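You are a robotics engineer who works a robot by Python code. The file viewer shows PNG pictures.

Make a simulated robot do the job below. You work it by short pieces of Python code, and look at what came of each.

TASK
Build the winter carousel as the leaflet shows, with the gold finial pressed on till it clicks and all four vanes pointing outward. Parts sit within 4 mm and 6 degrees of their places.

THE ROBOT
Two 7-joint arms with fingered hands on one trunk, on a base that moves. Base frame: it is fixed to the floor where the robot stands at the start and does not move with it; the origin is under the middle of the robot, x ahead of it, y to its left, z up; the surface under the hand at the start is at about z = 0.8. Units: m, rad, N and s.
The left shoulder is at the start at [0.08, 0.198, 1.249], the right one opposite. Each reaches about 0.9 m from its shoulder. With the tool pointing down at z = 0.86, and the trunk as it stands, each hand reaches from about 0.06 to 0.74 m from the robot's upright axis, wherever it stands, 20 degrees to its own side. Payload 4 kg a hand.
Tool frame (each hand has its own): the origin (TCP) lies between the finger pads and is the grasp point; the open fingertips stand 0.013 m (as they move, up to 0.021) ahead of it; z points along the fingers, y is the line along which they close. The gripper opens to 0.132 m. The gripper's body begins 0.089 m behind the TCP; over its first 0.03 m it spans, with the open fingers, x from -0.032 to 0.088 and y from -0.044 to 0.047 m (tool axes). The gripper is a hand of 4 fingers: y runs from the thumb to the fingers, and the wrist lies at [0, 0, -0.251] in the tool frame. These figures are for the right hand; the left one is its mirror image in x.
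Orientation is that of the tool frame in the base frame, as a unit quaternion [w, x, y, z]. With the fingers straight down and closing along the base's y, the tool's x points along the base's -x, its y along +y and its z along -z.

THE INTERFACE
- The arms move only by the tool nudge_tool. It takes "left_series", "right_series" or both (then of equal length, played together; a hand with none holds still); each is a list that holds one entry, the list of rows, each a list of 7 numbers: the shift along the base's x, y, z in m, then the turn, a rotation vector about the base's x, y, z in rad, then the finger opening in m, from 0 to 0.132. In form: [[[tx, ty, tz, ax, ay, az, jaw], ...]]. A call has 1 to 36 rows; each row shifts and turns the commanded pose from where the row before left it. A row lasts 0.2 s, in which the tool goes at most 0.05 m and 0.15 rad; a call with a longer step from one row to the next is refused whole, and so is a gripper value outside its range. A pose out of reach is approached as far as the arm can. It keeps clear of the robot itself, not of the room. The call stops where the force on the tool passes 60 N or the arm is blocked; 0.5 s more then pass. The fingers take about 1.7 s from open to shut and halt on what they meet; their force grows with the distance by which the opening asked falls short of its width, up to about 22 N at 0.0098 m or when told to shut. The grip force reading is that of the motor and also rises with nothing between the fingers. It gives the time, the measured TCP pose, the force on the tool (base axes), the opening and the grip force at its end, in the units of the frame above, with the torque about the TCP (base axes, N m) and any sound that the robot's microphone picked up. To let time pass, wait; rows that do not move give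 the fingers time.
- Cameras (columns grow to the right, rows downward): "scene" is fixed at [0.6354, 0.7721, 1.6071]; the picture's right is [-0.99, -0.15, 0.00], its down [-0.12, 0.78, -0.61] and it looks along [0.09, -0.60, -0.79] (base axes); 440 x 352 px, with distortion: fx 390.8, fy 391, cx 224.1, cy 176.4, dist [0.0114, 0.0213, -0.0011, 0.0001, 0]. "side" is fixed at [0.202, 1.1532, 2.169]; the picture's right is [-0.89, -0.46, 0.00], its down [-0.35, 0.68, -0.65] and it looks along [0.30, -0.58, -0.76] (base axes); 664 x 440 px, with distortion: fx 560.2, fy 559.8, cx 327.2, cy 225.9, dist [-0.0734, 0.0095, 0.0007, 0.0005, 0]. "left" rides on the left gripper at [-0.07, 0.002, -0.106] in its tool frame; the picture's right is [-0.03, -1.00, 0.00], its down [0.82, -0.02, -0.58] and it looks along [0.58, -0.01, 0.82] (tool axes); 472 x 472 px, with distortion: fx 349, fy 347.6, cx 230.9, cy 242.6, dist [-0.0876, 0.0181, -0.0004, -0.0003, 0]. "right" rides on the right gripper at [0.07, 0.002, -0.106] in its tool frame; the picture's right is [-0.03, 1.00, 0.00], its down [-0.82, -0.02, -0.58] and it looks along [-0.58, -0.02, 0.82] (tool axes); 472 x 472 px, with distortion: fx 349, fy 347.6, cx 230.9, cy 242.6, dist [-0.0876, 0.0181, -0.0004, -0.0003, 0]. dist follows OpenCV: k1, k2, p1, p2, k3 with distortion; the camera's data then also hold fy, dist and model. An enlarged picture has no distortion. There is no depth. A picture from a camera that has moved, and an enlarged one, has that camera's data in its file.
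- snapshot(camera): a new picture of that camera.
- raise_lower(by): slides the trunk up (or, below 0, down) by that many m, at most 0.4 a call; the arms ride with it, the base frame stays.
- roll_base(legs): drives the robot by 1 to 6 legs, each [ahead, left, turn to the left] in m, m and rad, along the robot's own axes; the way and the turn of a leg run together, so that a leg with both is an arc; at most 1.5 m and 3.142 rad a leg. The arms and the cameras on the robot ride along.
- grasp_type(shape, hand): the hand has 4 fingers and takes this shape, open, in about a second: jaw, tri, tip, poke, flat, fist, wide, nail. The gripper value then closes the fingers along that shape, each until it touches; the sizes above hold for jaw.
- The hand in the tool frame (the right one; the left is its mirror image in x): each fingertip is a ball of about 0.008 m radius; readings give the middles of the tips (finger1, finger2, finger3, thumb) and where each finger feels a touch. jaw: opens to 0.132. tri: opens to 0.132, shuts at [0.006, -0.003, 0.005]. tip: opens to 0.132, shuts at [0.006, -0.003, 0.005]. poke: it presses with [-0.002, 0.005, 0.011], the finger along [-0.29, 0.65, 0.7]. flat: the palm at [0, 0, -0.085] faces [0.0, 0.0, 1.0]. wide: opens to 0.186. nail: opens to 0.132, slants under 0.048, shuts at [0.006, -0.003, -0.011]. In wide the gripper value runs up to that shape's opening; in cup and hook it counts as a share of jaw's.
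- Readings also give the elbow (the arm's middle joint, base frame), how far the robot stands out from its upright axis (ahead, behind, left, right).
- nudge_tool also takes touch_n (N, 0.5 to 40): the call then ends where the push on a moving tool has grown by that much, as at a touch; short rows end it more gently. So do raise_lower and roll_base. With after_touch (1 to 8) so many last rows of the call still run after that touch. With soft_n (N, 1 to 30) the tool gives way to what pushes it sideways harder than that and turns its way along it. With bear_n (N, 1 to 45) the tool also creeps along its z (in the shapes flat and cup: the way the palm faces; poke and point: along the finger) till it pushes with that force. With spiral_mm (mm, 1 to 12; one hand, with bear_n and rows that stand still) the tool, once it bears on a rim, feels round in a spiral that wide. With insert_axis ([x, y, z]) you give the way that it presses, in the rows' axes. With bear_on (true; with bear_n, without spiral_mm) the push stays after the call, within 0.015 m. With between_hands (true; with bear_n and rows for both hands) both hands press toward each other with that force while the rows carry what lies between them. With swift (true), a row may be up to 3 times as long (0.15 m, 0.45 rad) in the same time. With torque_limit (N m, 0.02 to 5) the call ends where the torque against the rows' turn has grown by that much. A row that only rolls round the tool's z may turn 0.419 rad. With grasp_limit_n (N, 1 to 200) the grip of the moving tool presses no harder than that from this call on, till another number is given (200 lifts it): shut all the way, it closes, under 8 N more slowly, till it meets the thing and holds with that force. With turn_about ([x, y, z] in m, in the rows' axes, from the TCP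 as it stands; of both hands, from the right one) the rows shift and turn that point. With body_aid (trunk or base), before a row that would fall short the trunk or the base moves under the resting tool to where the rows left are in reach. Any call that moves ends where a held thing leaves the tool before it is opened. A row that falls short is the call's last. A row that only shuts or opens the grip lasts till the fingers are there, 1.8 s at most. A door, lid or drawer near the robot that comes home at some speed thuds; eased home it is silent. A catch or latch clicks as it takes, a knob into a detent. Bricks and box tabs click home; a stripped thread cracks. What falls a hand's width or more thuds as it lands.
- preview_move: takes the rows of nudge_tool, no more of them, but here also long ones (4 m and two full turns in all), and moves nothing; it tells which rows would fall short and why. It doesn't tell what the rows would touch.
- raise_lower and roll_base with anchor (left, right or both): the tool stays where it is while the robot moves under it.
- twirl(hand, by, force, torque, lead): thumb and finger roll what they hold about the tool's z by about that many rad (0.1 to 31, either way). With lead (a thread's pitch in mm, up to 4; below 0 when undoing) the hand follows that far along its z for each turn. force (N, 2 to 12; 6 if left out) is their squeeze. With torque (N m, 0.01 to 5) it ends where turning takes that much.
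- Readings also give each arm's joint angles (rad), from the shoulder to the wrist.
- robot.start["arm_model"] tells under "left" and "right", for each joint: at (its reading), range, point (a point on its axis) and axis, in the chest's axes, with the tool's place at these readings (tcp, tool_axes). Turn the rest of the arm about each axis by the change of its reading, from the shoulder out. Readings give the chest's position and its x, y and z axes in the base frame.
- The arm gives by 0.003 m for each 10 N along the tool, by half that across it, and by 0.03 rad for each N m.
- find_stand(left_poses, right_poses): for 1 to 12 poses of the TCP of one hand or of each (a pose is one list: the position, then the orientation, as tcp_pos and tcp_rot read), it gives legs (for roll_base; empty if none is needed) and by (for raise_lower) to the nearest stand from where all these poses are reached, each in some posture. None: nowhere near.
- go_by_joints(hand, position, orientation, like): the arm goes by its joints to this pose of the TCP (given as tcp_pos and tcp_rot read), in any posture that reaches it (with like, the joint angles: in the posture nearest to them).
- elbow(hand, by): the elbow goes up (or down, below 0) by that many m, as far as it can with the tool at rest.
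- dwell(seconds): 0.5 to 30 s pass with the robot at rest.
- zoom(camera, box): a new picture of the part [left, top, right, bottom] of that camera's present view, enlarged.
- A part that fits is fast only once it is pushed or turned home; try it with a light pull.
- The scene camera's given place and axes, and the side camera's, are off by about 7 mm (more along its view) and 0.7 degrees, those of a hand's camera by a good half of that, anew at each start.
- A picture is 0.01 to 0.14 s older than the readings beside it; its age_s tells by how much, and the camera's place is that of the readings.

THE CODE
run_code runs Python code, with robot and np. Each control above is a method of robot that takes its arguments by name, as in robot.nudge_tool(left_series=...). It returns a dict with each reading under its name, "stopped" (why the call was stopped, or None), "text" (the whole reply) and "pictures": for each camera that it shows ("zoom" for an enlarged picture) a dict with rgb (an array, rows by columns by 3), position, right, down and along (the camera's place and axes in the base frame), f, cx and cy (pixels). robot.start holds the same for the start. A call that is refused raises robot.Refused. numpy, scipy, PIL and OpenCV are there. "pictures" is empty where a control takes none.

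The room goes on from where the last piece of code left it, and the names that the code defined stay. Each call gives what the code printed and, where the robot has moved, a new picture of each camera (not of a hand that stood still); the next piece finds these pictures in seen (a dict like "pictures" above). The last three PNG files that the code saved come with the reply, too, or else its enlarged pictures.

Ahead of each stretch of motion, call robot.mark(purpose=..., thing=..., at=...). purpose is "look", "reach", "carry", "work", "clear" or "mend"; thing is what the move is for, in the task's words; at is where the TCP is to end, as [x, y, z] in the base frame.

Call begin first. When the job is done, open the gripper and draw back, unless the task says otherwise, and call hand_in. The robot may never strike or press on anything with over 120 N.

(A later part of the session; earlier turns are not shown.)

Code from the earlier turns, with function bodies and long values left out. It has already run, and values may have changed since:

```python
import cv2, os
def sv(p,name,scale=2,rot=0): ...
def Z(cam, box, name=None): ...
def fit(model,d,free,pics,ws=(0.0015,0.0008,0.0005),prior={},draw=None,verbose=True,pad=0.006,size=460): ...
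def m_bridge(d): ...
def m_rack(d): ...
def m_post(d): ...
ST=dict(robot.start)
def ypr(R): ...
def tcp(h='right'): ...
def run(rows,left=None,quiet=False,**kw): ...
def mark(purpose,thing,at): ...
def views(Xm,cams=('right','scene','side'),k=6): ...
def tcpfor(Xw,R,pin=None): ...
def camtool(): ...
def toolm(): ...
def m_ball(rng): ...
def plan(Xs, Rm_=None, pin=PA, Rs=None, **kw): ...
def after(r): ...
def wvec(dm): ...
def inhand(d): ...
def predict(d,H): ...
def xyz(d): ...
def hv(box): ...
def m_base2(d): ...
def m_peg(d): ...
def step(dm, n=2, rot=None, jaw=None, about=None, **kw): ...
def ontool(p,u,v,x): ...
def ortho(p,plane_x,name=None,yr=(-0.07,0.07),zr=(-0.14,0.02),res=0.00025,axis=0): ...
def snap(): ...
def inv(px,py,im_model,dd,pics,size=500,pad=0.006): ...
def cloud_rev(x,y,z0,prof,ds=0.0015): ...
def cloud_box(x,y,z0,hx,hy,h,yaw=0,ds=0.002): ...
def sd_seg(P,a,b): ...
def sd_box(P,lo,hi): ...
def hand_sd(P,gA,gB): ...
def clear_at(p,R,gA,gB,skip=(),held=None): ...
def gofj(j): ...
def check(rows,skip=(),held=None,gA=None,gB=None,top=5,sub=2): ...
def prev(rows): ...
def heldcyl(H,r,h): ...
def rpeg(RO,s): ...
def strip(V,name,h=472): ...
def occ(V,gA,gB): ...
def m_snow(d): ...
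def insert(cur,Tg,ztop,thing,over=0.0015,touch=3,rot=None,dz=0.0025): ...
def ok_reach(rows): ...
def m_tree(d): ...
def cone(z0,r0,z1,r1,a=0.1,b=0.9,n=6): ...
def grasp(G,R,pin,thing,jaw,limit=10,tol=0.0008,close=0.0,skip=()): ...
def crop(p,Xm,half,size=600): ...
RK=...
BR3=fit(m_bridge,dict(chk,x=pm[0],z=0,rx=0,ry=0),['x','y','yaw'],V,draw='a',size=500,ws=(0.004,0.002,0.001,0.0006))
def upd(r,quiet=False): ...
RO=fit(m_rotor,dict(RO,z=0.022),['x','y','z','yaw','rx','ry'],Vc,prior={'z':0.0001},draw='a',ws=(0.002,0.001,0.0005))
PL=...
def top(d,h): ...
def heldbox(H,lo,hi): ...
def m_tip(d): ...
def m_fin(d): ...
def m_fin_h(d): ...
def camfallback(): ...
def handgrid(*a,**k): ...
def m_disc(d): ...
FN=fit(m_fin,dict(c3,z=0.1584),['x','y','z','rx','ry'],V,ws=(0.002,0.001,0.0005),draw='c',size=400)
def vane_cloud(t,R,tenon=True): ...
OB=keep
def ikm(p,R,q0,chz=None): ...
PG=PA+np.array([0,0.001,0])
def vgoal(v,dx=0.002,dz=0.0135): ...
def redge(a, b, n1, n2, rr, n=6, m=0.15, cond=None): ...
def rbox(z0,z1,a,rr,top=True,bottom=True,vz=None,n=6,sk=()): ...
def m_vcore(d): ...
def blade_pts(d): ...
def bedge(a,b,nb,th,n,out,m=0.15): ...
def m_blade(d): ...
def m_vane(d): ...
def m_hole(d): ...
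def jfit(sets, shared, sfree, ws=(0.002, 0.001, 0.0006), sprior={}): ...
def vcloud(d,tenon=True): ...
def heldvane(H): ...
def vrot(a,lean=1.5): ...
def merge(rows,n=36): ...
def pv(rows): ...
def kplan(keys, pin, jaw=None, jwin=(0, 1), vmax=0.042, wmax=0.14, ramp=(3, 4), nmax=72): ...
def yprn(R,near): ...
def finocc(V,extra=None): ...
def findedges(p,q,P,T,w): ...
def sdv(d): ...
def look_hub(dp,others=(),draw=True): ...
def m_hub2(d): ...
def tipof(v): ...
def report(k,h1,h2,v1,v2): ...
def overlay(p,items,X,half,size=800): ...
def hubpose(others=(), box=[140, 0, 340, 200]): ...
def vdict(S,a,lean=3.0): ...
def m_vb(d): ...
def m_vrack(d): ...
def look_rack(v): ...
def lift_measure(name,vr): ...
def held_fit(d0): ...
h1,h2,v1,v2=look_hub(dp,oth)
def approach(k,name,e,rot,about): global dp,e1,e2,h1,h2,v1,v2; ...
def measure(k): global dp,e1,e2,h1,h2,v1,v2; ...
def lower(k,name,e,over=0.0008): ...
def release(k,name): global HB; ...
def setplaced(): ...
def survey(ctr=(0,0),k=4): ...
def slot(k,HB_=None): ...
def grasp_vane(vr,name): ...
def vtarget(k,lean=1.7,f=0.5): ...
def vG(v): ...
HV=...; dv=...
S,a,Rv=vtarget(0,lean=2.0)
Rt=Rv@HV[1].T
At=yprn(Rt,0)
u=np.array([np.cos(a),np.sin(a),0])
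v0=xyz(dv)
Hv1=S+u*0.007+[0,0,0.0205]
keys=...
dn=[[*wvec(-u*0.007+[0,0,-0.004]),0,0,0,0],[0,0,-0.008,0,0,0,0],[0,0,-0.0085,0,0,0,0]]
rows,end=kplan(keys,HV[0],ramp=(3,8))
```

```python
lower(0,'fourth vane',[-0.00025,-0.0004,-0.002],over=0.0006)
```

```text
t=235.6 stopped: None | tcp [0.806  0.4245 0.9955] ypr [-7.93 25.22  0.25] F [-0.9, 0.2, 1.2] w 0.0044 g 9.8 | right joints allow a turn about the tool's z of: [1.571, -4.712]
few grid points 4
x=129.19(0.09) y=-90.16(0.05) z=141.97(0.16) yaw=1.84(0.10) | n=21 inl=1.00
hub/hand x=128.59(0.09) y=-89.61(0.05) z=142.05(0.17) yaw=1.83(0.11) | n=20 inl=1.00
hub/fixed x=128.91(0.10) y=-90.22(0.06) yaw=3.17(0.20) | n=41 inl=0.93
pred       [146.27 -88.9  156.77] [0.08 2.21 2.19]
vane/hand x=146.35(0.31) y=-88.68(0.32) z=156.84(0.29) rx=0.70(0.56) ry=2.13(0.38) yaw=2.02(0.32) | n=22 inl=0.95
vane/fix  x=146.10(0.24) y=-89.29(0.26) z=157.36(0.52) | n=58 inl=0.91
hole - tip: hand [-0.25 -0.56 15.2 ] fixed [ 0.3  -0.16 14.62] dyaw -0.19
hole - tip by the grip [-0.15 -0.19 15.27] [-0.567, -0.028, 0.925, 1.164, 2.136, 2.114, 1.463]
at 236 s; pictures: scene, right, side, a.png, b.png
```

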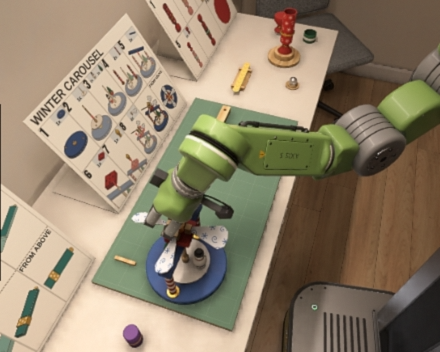

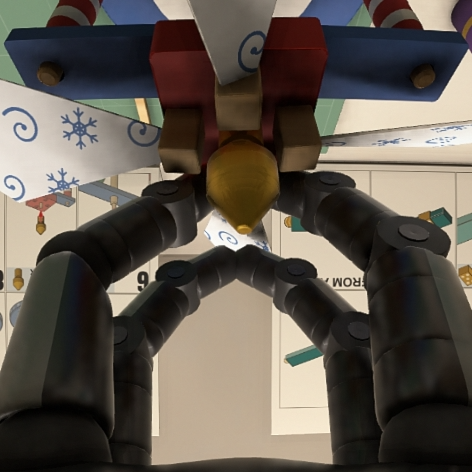

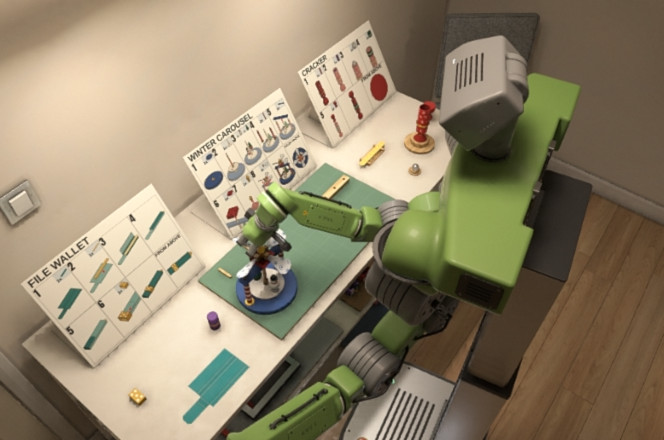

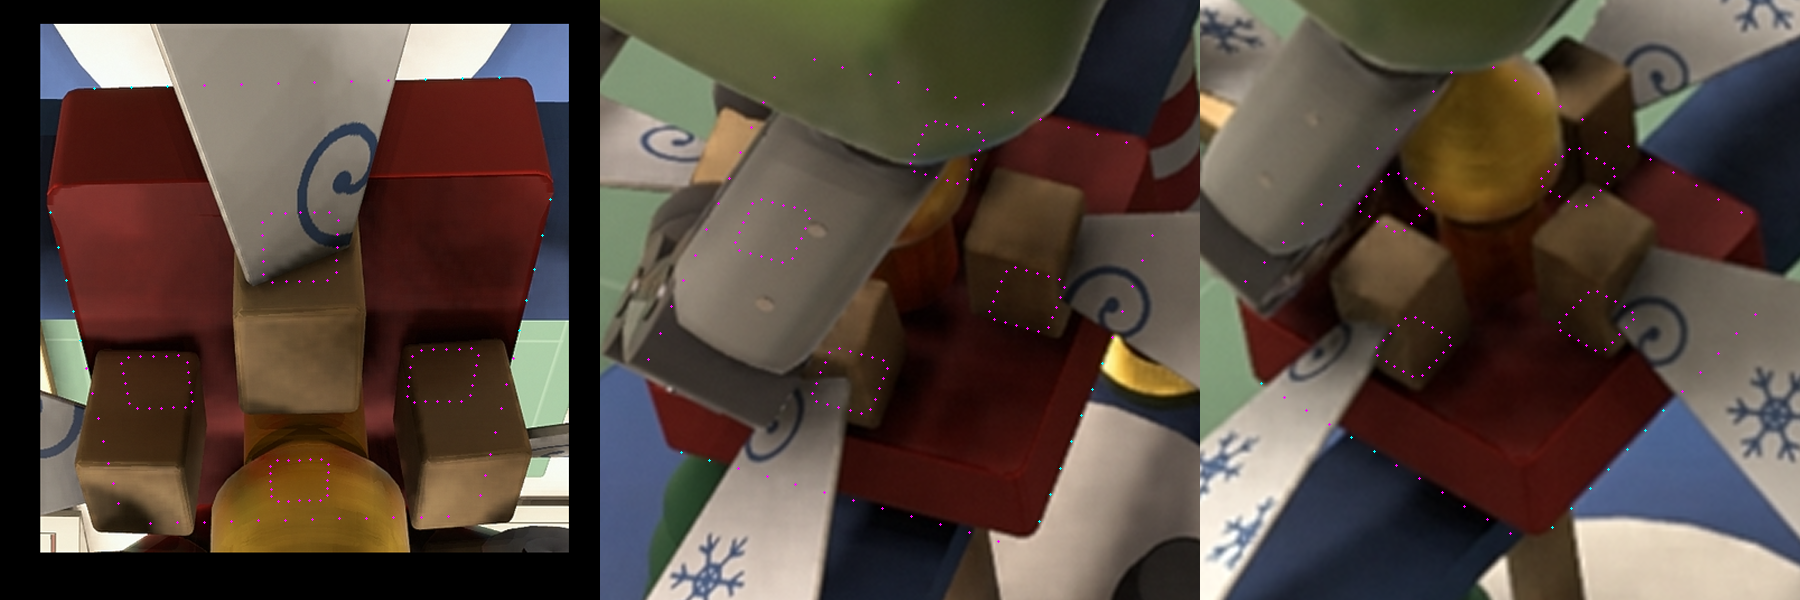

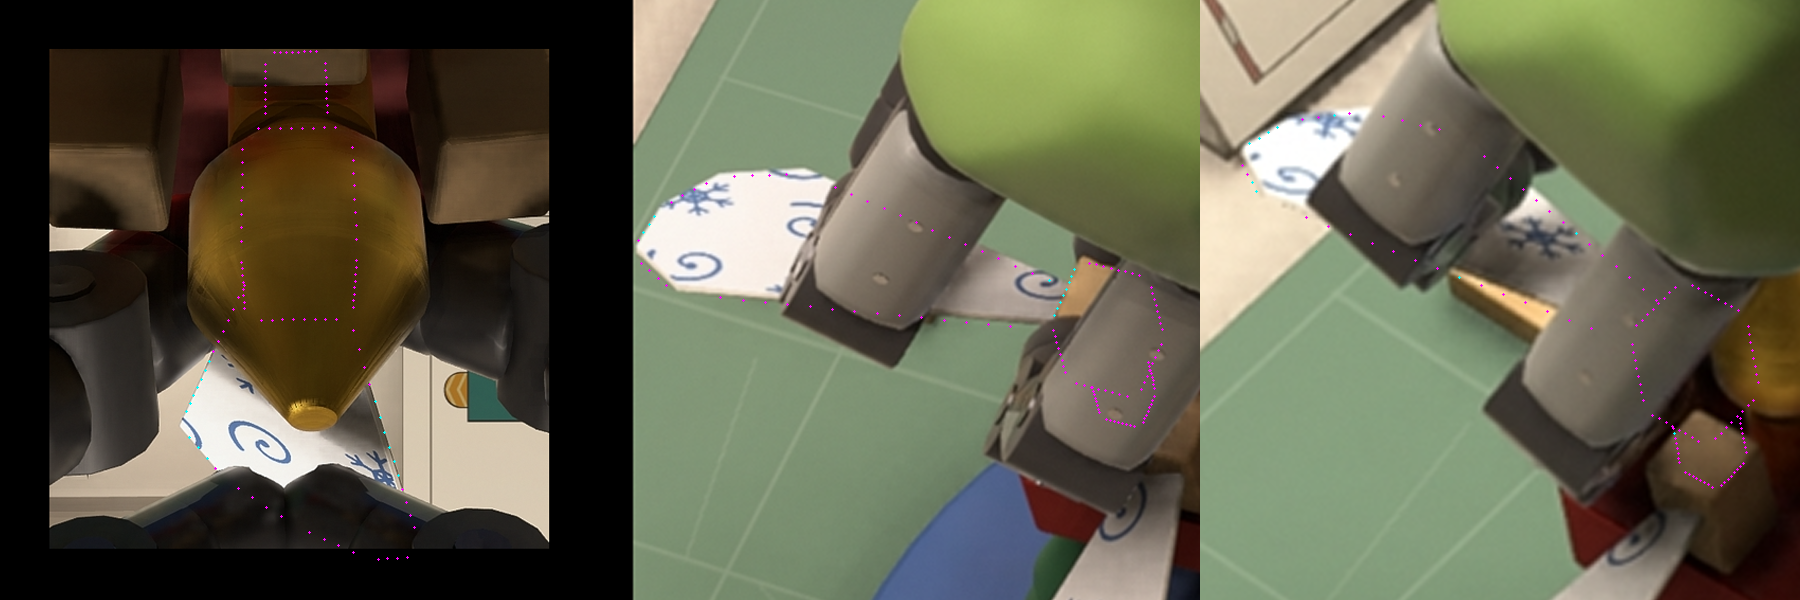

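```python
release(0,'fourth vane')
pm,Rm=toolm(); a0=pm+Rm@PG; A0=yprn(Rm,0); print(a0*1000,A0)
keys=[(a0+[0.003,0,0.018],A0),(a0+[0.010,-0.002,0.055],A0),([0.165,-0.15,0.275],(4,18,0)),([0.165,-0.30,0.29],(8,8,0))]
rows,end=kplan(keys,PG,jaw=0.08,jwin=(0.55,1),ramp=(5,4)); check(rows,top=10); pv(rows)
sv(hv([130,0,350,300]),'a',1.5)
```

```text
t=237.3 stopped: None | tcp [0.8043 0.4236 0.9926] ypr [-7.9  25.22  0.12] F [0.4, 0.9, -0.9] w 0.0252 g 0.1 | right joints allow a turn about the tool's z of: [1.571, -4.712]
few grid points 4
x=129.08(0.06) y=-89.35(0.04) z=142.35(0.10) yaw=1.84(0.09) | n=20 inl=1.00
[148.8693 -89.5916 170.2493] [ 1.861  25.2562  0.1343]
rows 11 clearance: [('pv0-A', np.float64(3.4), 1), ('pv1-A', np.float64(3.8), 1), ('pv3-A', np.float64(3.9), 1), ('pv0-B', np.float64(7.2), 1), ('hub-A', np.float64(7.4), 1), ('fin-A', np.float64(8.8), 1), ('rotor-A', np.float64(16.2), 1), ('pv2-A', np.float64(25.7), 1), ('hub-B', np.float64(34.1), 1), ('bridge-A', np.float64(35.1), 1)]
11 every row is in reach
at 237 s; pictures: scene, right, side, a.png
```

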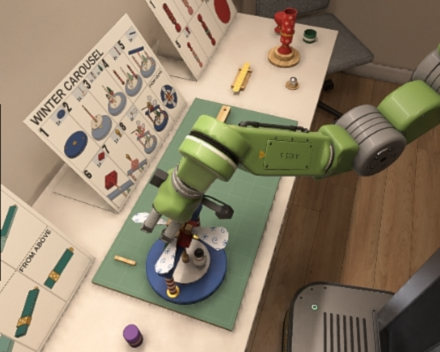

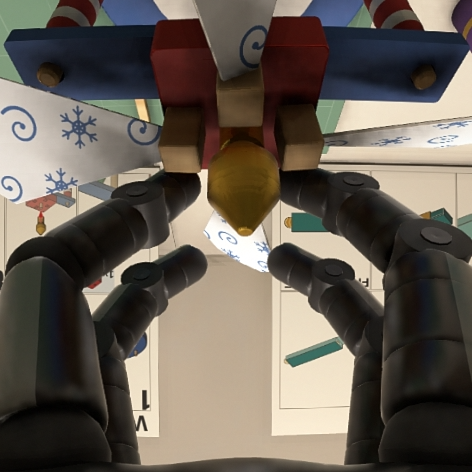

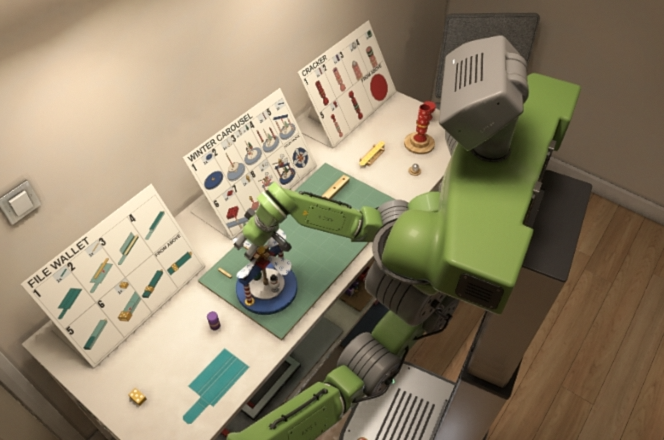

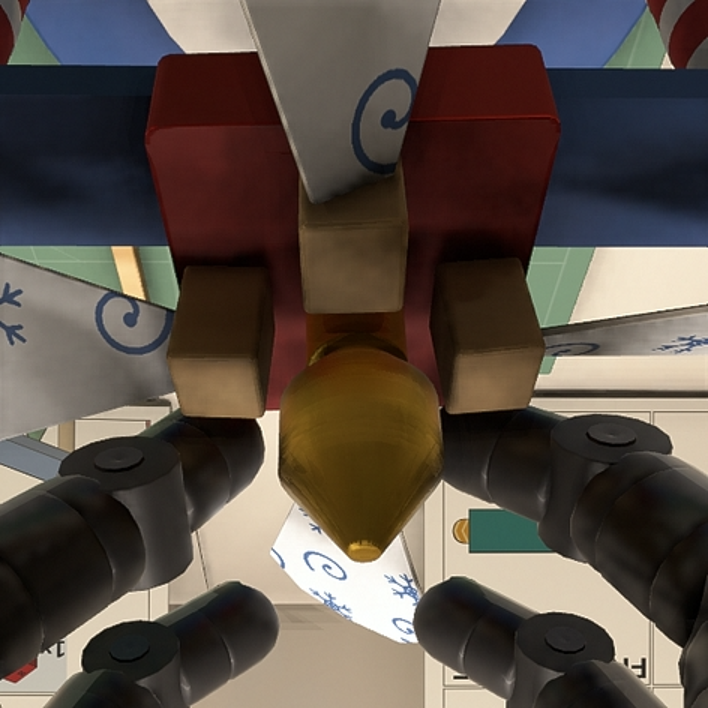

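```python
mark('clear','winter carousel',end); r=run(rows)
setplaced(); hb,out=survey(k=3.3)
V=views([0.128,-0.09,0.095],cams=('scene','side'),k={'scene':2.6,'side':4}); strip(V,'a',800)
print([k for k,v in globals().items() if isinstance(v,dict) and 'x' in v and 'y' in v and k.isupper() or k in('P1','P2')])
```

```text
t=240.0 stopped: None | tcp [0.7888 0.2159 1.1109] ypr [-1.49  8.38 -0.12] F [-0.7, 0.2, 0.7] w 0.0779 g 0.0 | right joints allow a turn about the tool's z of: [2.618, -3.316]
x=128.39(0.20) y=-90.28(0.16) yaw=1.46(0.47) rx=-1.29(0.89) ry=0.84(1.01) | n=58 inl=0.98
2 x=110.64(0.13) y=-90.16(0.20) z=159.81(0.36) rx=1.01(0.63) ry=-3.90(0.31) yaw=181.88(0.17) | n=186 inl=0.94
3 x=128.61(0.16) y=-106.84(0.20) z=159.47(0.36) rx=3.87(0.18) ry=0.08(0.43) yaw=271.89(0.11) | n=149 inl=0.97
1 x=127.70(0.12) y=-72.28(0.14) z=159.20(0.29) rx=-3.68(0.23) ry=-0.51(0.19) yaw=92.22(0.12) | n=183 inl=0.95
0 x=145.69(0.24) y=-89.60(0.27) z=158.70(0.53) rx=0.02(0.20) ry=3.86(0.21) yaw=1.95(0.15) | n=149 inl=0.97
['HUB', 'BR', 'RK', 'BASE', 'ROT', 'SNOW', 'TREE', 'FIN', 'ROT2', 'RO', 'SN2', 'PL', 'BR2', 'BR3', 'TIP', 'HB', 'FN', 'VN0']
at 240 s; pictures: scene, right, side, b.png
```

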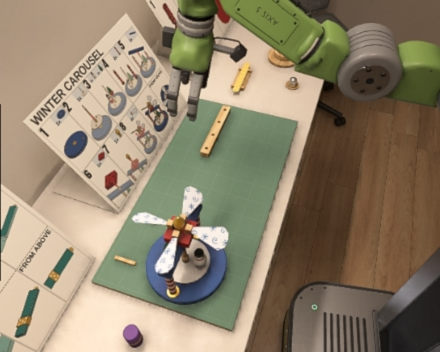

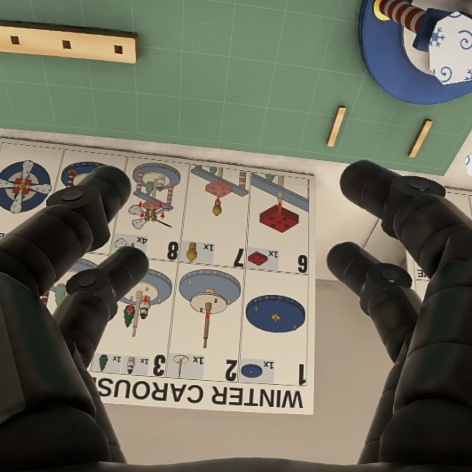

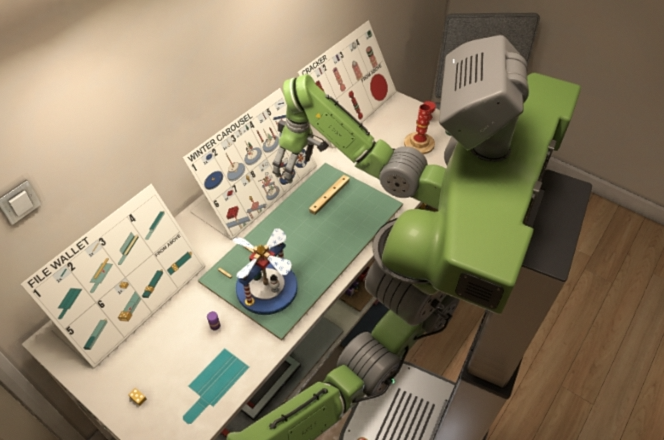

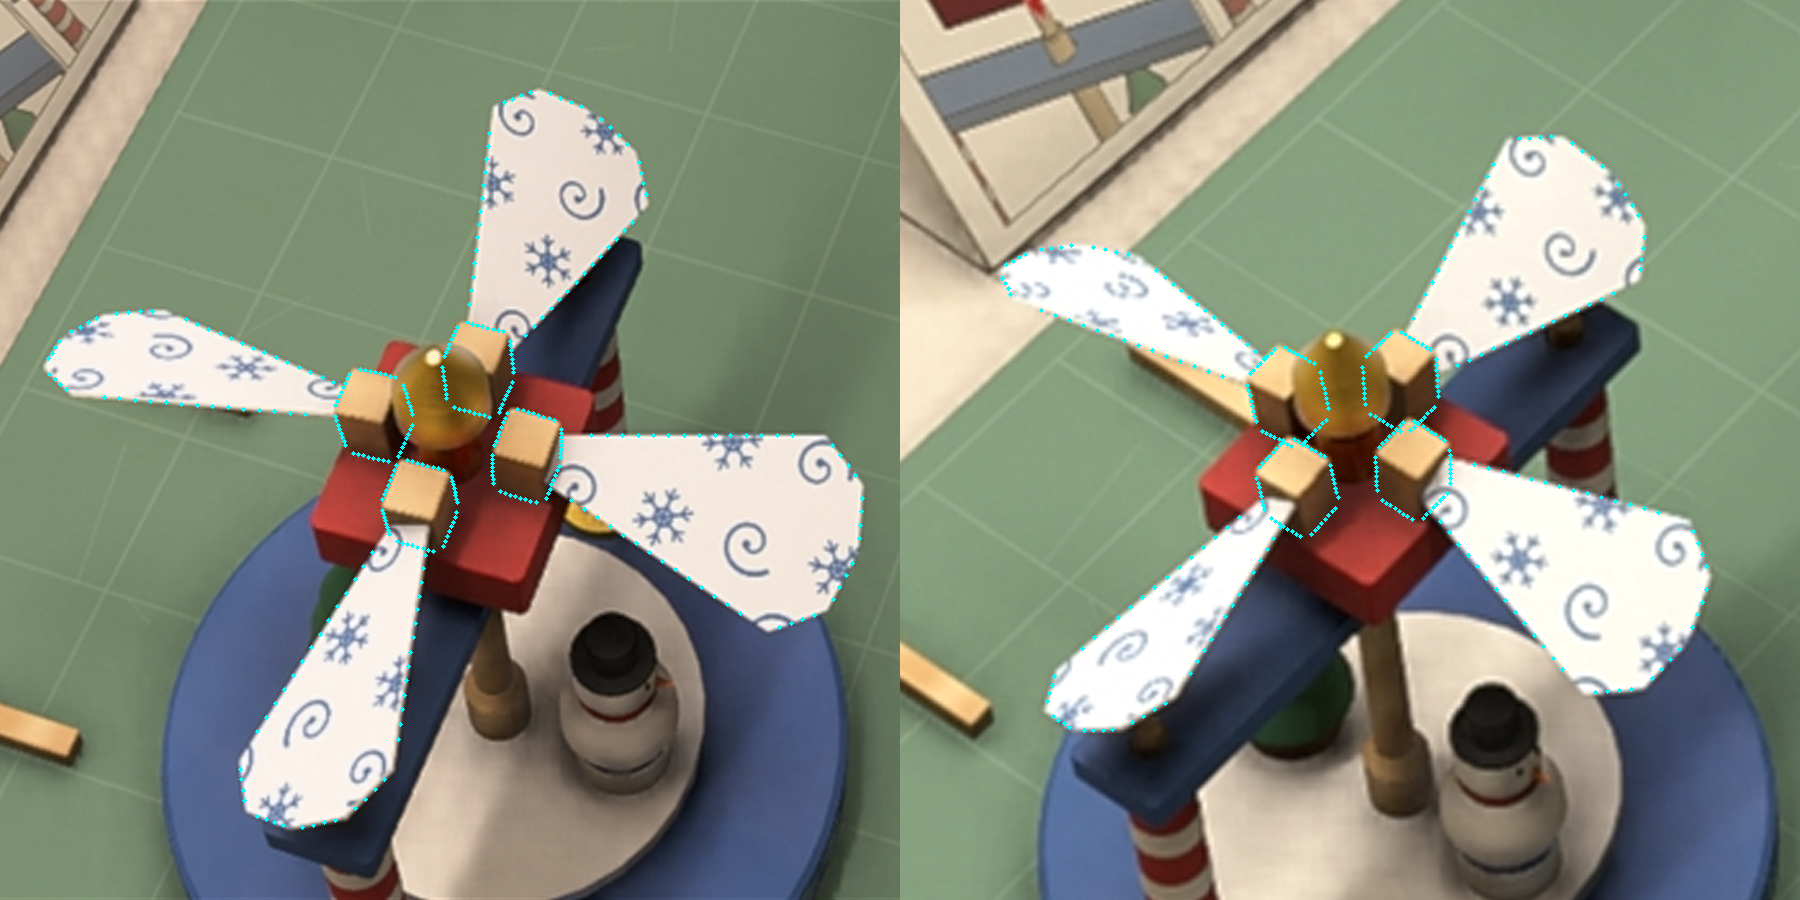

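```python
fm=lambda d:{k:round(float(v)*(57.3 if k in('yaw','rx','ry') else 1000),1) for k,v in d.items() if k in('x','y','z','yaw','rx','ry')}
print('before: bridge',fm(BR3),'rotor',fm(RO),'finial',fm(FN),'rack',fm(RK))
F=views([0.128,-0.09,0.13],cams=('scene','side'),k={'scene':3.5,'side':5}); finocc(F,[sdv(p) for p in out.values()])
br=fit(m_bridge,BR3,['x','y','z','yaw'],F,ws=(0.001,0.0006),prior={'z':0.001})
F2=views([0.128,-0.09,0.18],cams=('scene','side')); fn=fit(m_fin,FN,['x','y','z'],F2,ws=(0.001,0.0006),prior={'x':0.0003,'y':0.0003})
F3=views([0.2,-0.49,0.01],cams=('scene','side'),k=4); rk=fit(m_rack,RK,['x','y','yaw'],F3,ws=(0.0015,0.0007))
V=views([0.128,-0.09,0.095],cams=('scene','side'),k={'scene':2.6,'side':4})
L=Z('right',[0,135,200,245]); L=dict(L,rgb=np.ascontiguousarray(np.rot90(L['rgb'],2)))
strip([crop(V[0],[0.128,-0.09,0.11],0.125,700),crop(V[1],[0.128,-0.09,0.11],0.125,700)],'a',800); sv(L,'c',2)
s0=robot.start['pictures']; s1={c:robot.snapshot(camera=c)['pictures'][c] for c in('scene','side')}
sv(np.vstack([np.hstack([cv2.resize(p[c]['rgb'],None,fx=560/p[c]['rgb'].shape[0],fy=560/p[c]['rgb'].shape[0],interpolation=cv2.INTER_CUBIC) for c in('scene','side')]) for p in(s0,s1)]),'b',1)
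```

```text
before: bridge {'x': 97.8, 'y': -512.4, 'z': 0.0, 'yaw': 2.8, 'rx': 0.0, 'ry': 0.0} rotor {'x': 128.4, 'y': -89.7, 'z': 22.0, 'yaw': 0.9, 'rx': -0.1, 'ry': -0.1} finial {'x': 128.5, 'y': -89.5, 'z': 158.5, 'rx': 0.0, 'ry': 0.0, 'yaw': 0.4} rack {'x': 200.1, 'y': -489.2, 'z': 0.0, 'yaw': 0.0}
x=97.79(20.00) y=-512.36(20.00) z=0.00(1.00) yaw=2.79(11.46) | n=4 inl=1.00
x=128.27(0.11) y=-89.53(0.14) z=158.71(0.27) | n=107 inl=0.89
x=200.08(0.06) y=-489.13(0.07) yaw=-0.03(0.08) | n=182 inl=0.91
at 240 s; pictures: a.png, c.png, b.png
```

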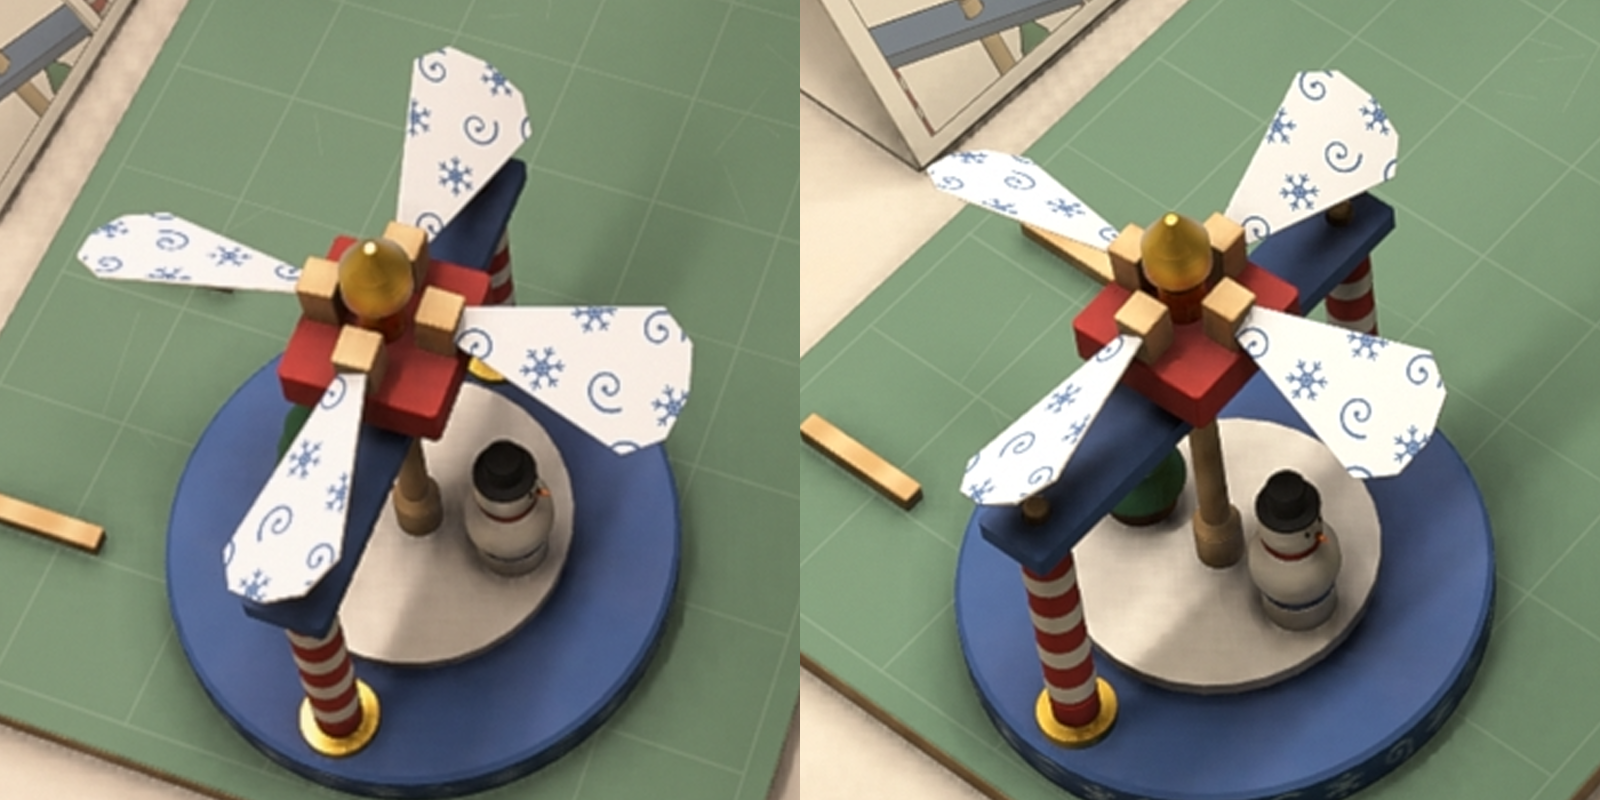

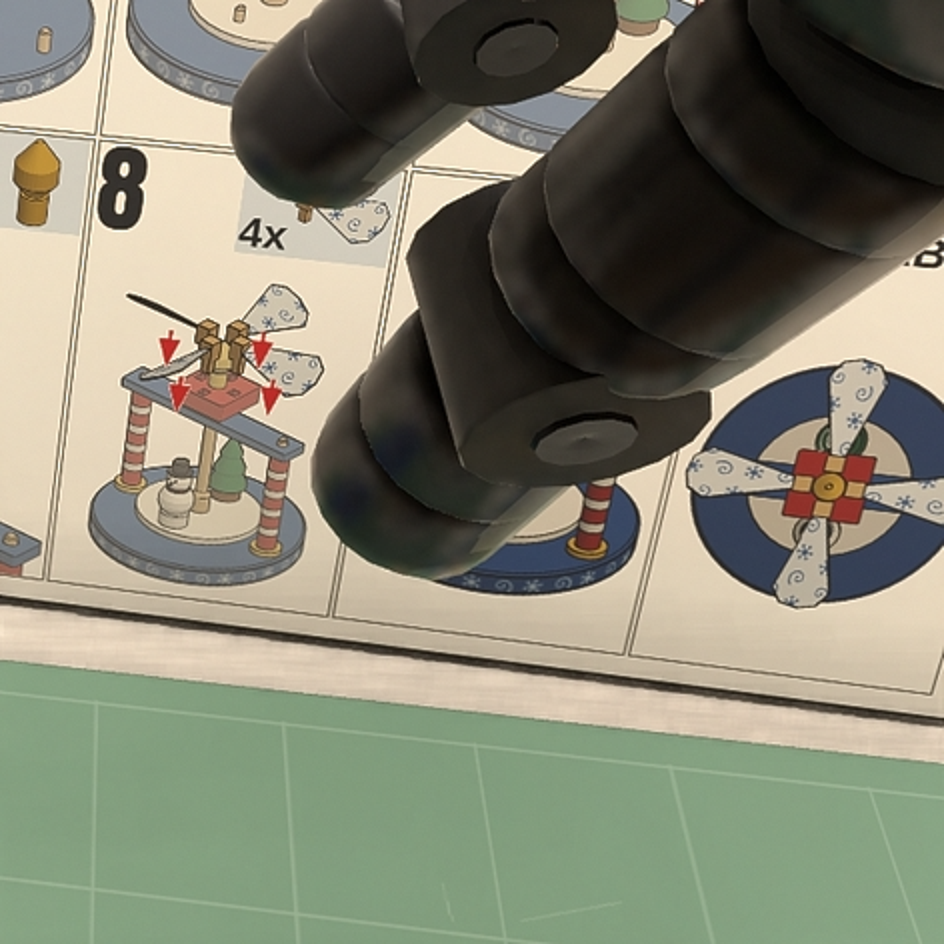

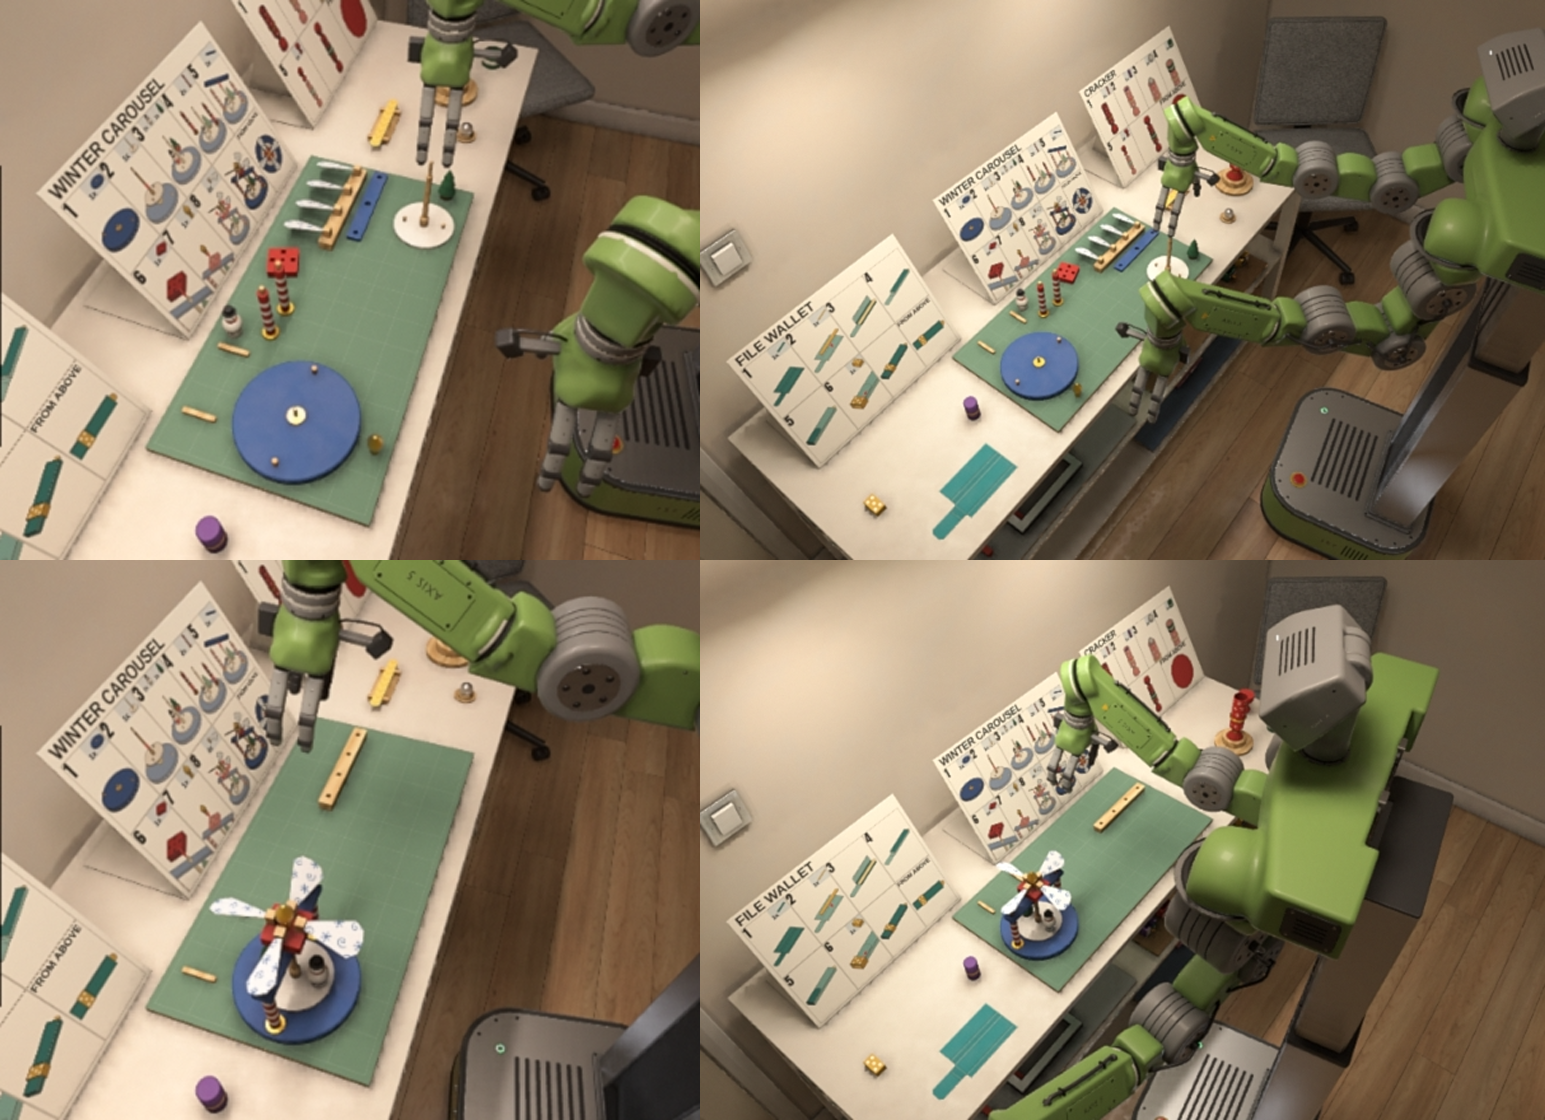

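```python
br=fit(m_bridge,dict(BR3,x=0.1283,y=-0.0898,z=0.123,yaw=0.0),['x','y','z','yaw'],F,ws=(0.0015,0.0008,0.0006),prior={'z':0.001},draw='a',size=760)
print({k:(v if not isinstance(v,dict) else fm(v)) for k,v in (PL.items() if isinstance(PL,dict) else [])})
print(ST['right_width'],ST['left_width'],ST['right_tcp_pos'],ST['left_tcp_pos'])
```

```text
x=128.63(0.14) y=-89.30(0.13) z=122.94(0.29) yaw=0.05(0.05) | n=161 inl=0.86
{'x': 0.12793004663655388, 'y': -0.018428720567365407, 'z': 0.018638551358322788, 'hf': 0.004106811489213608, 'rf': 0.012589773075535162, 'r': 0.0079387478175466, 'h': 0.10434212714642874, 'H': 0.11989508871448719, 'rq': 0.003885309433026878, 'rx': 0.0010695538108529698, 'ry': 0.00045842934704402275, 'yaw': np.float64(0.008546999938546029)}
0.0779 0.1319 [0.7888, 0.2159, 1.1109] [0.4495, 0.9567, 0.9999]
at 240 s; pictures: a.png
```

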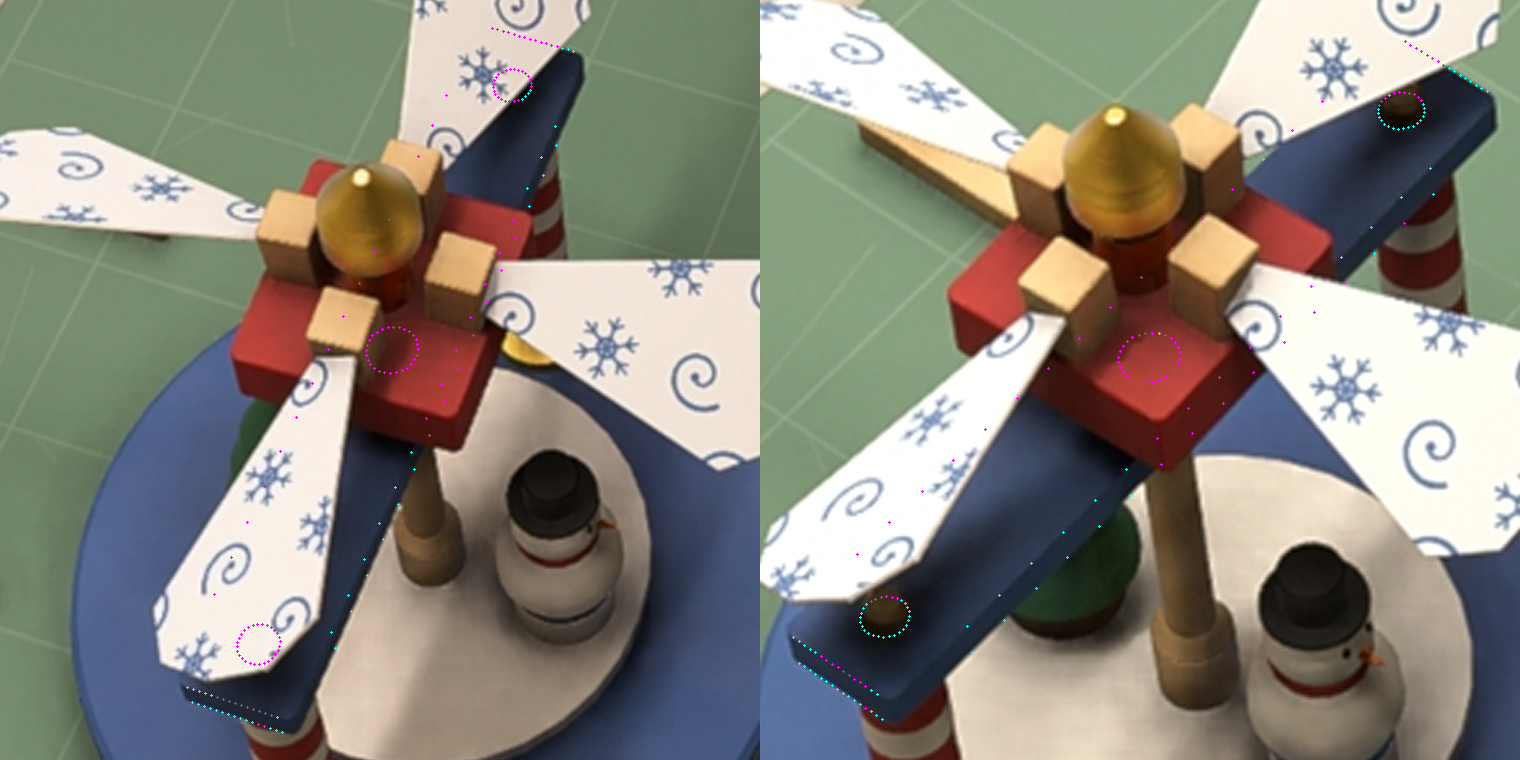

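Request:
hand_in()

```text
Handed in.
```

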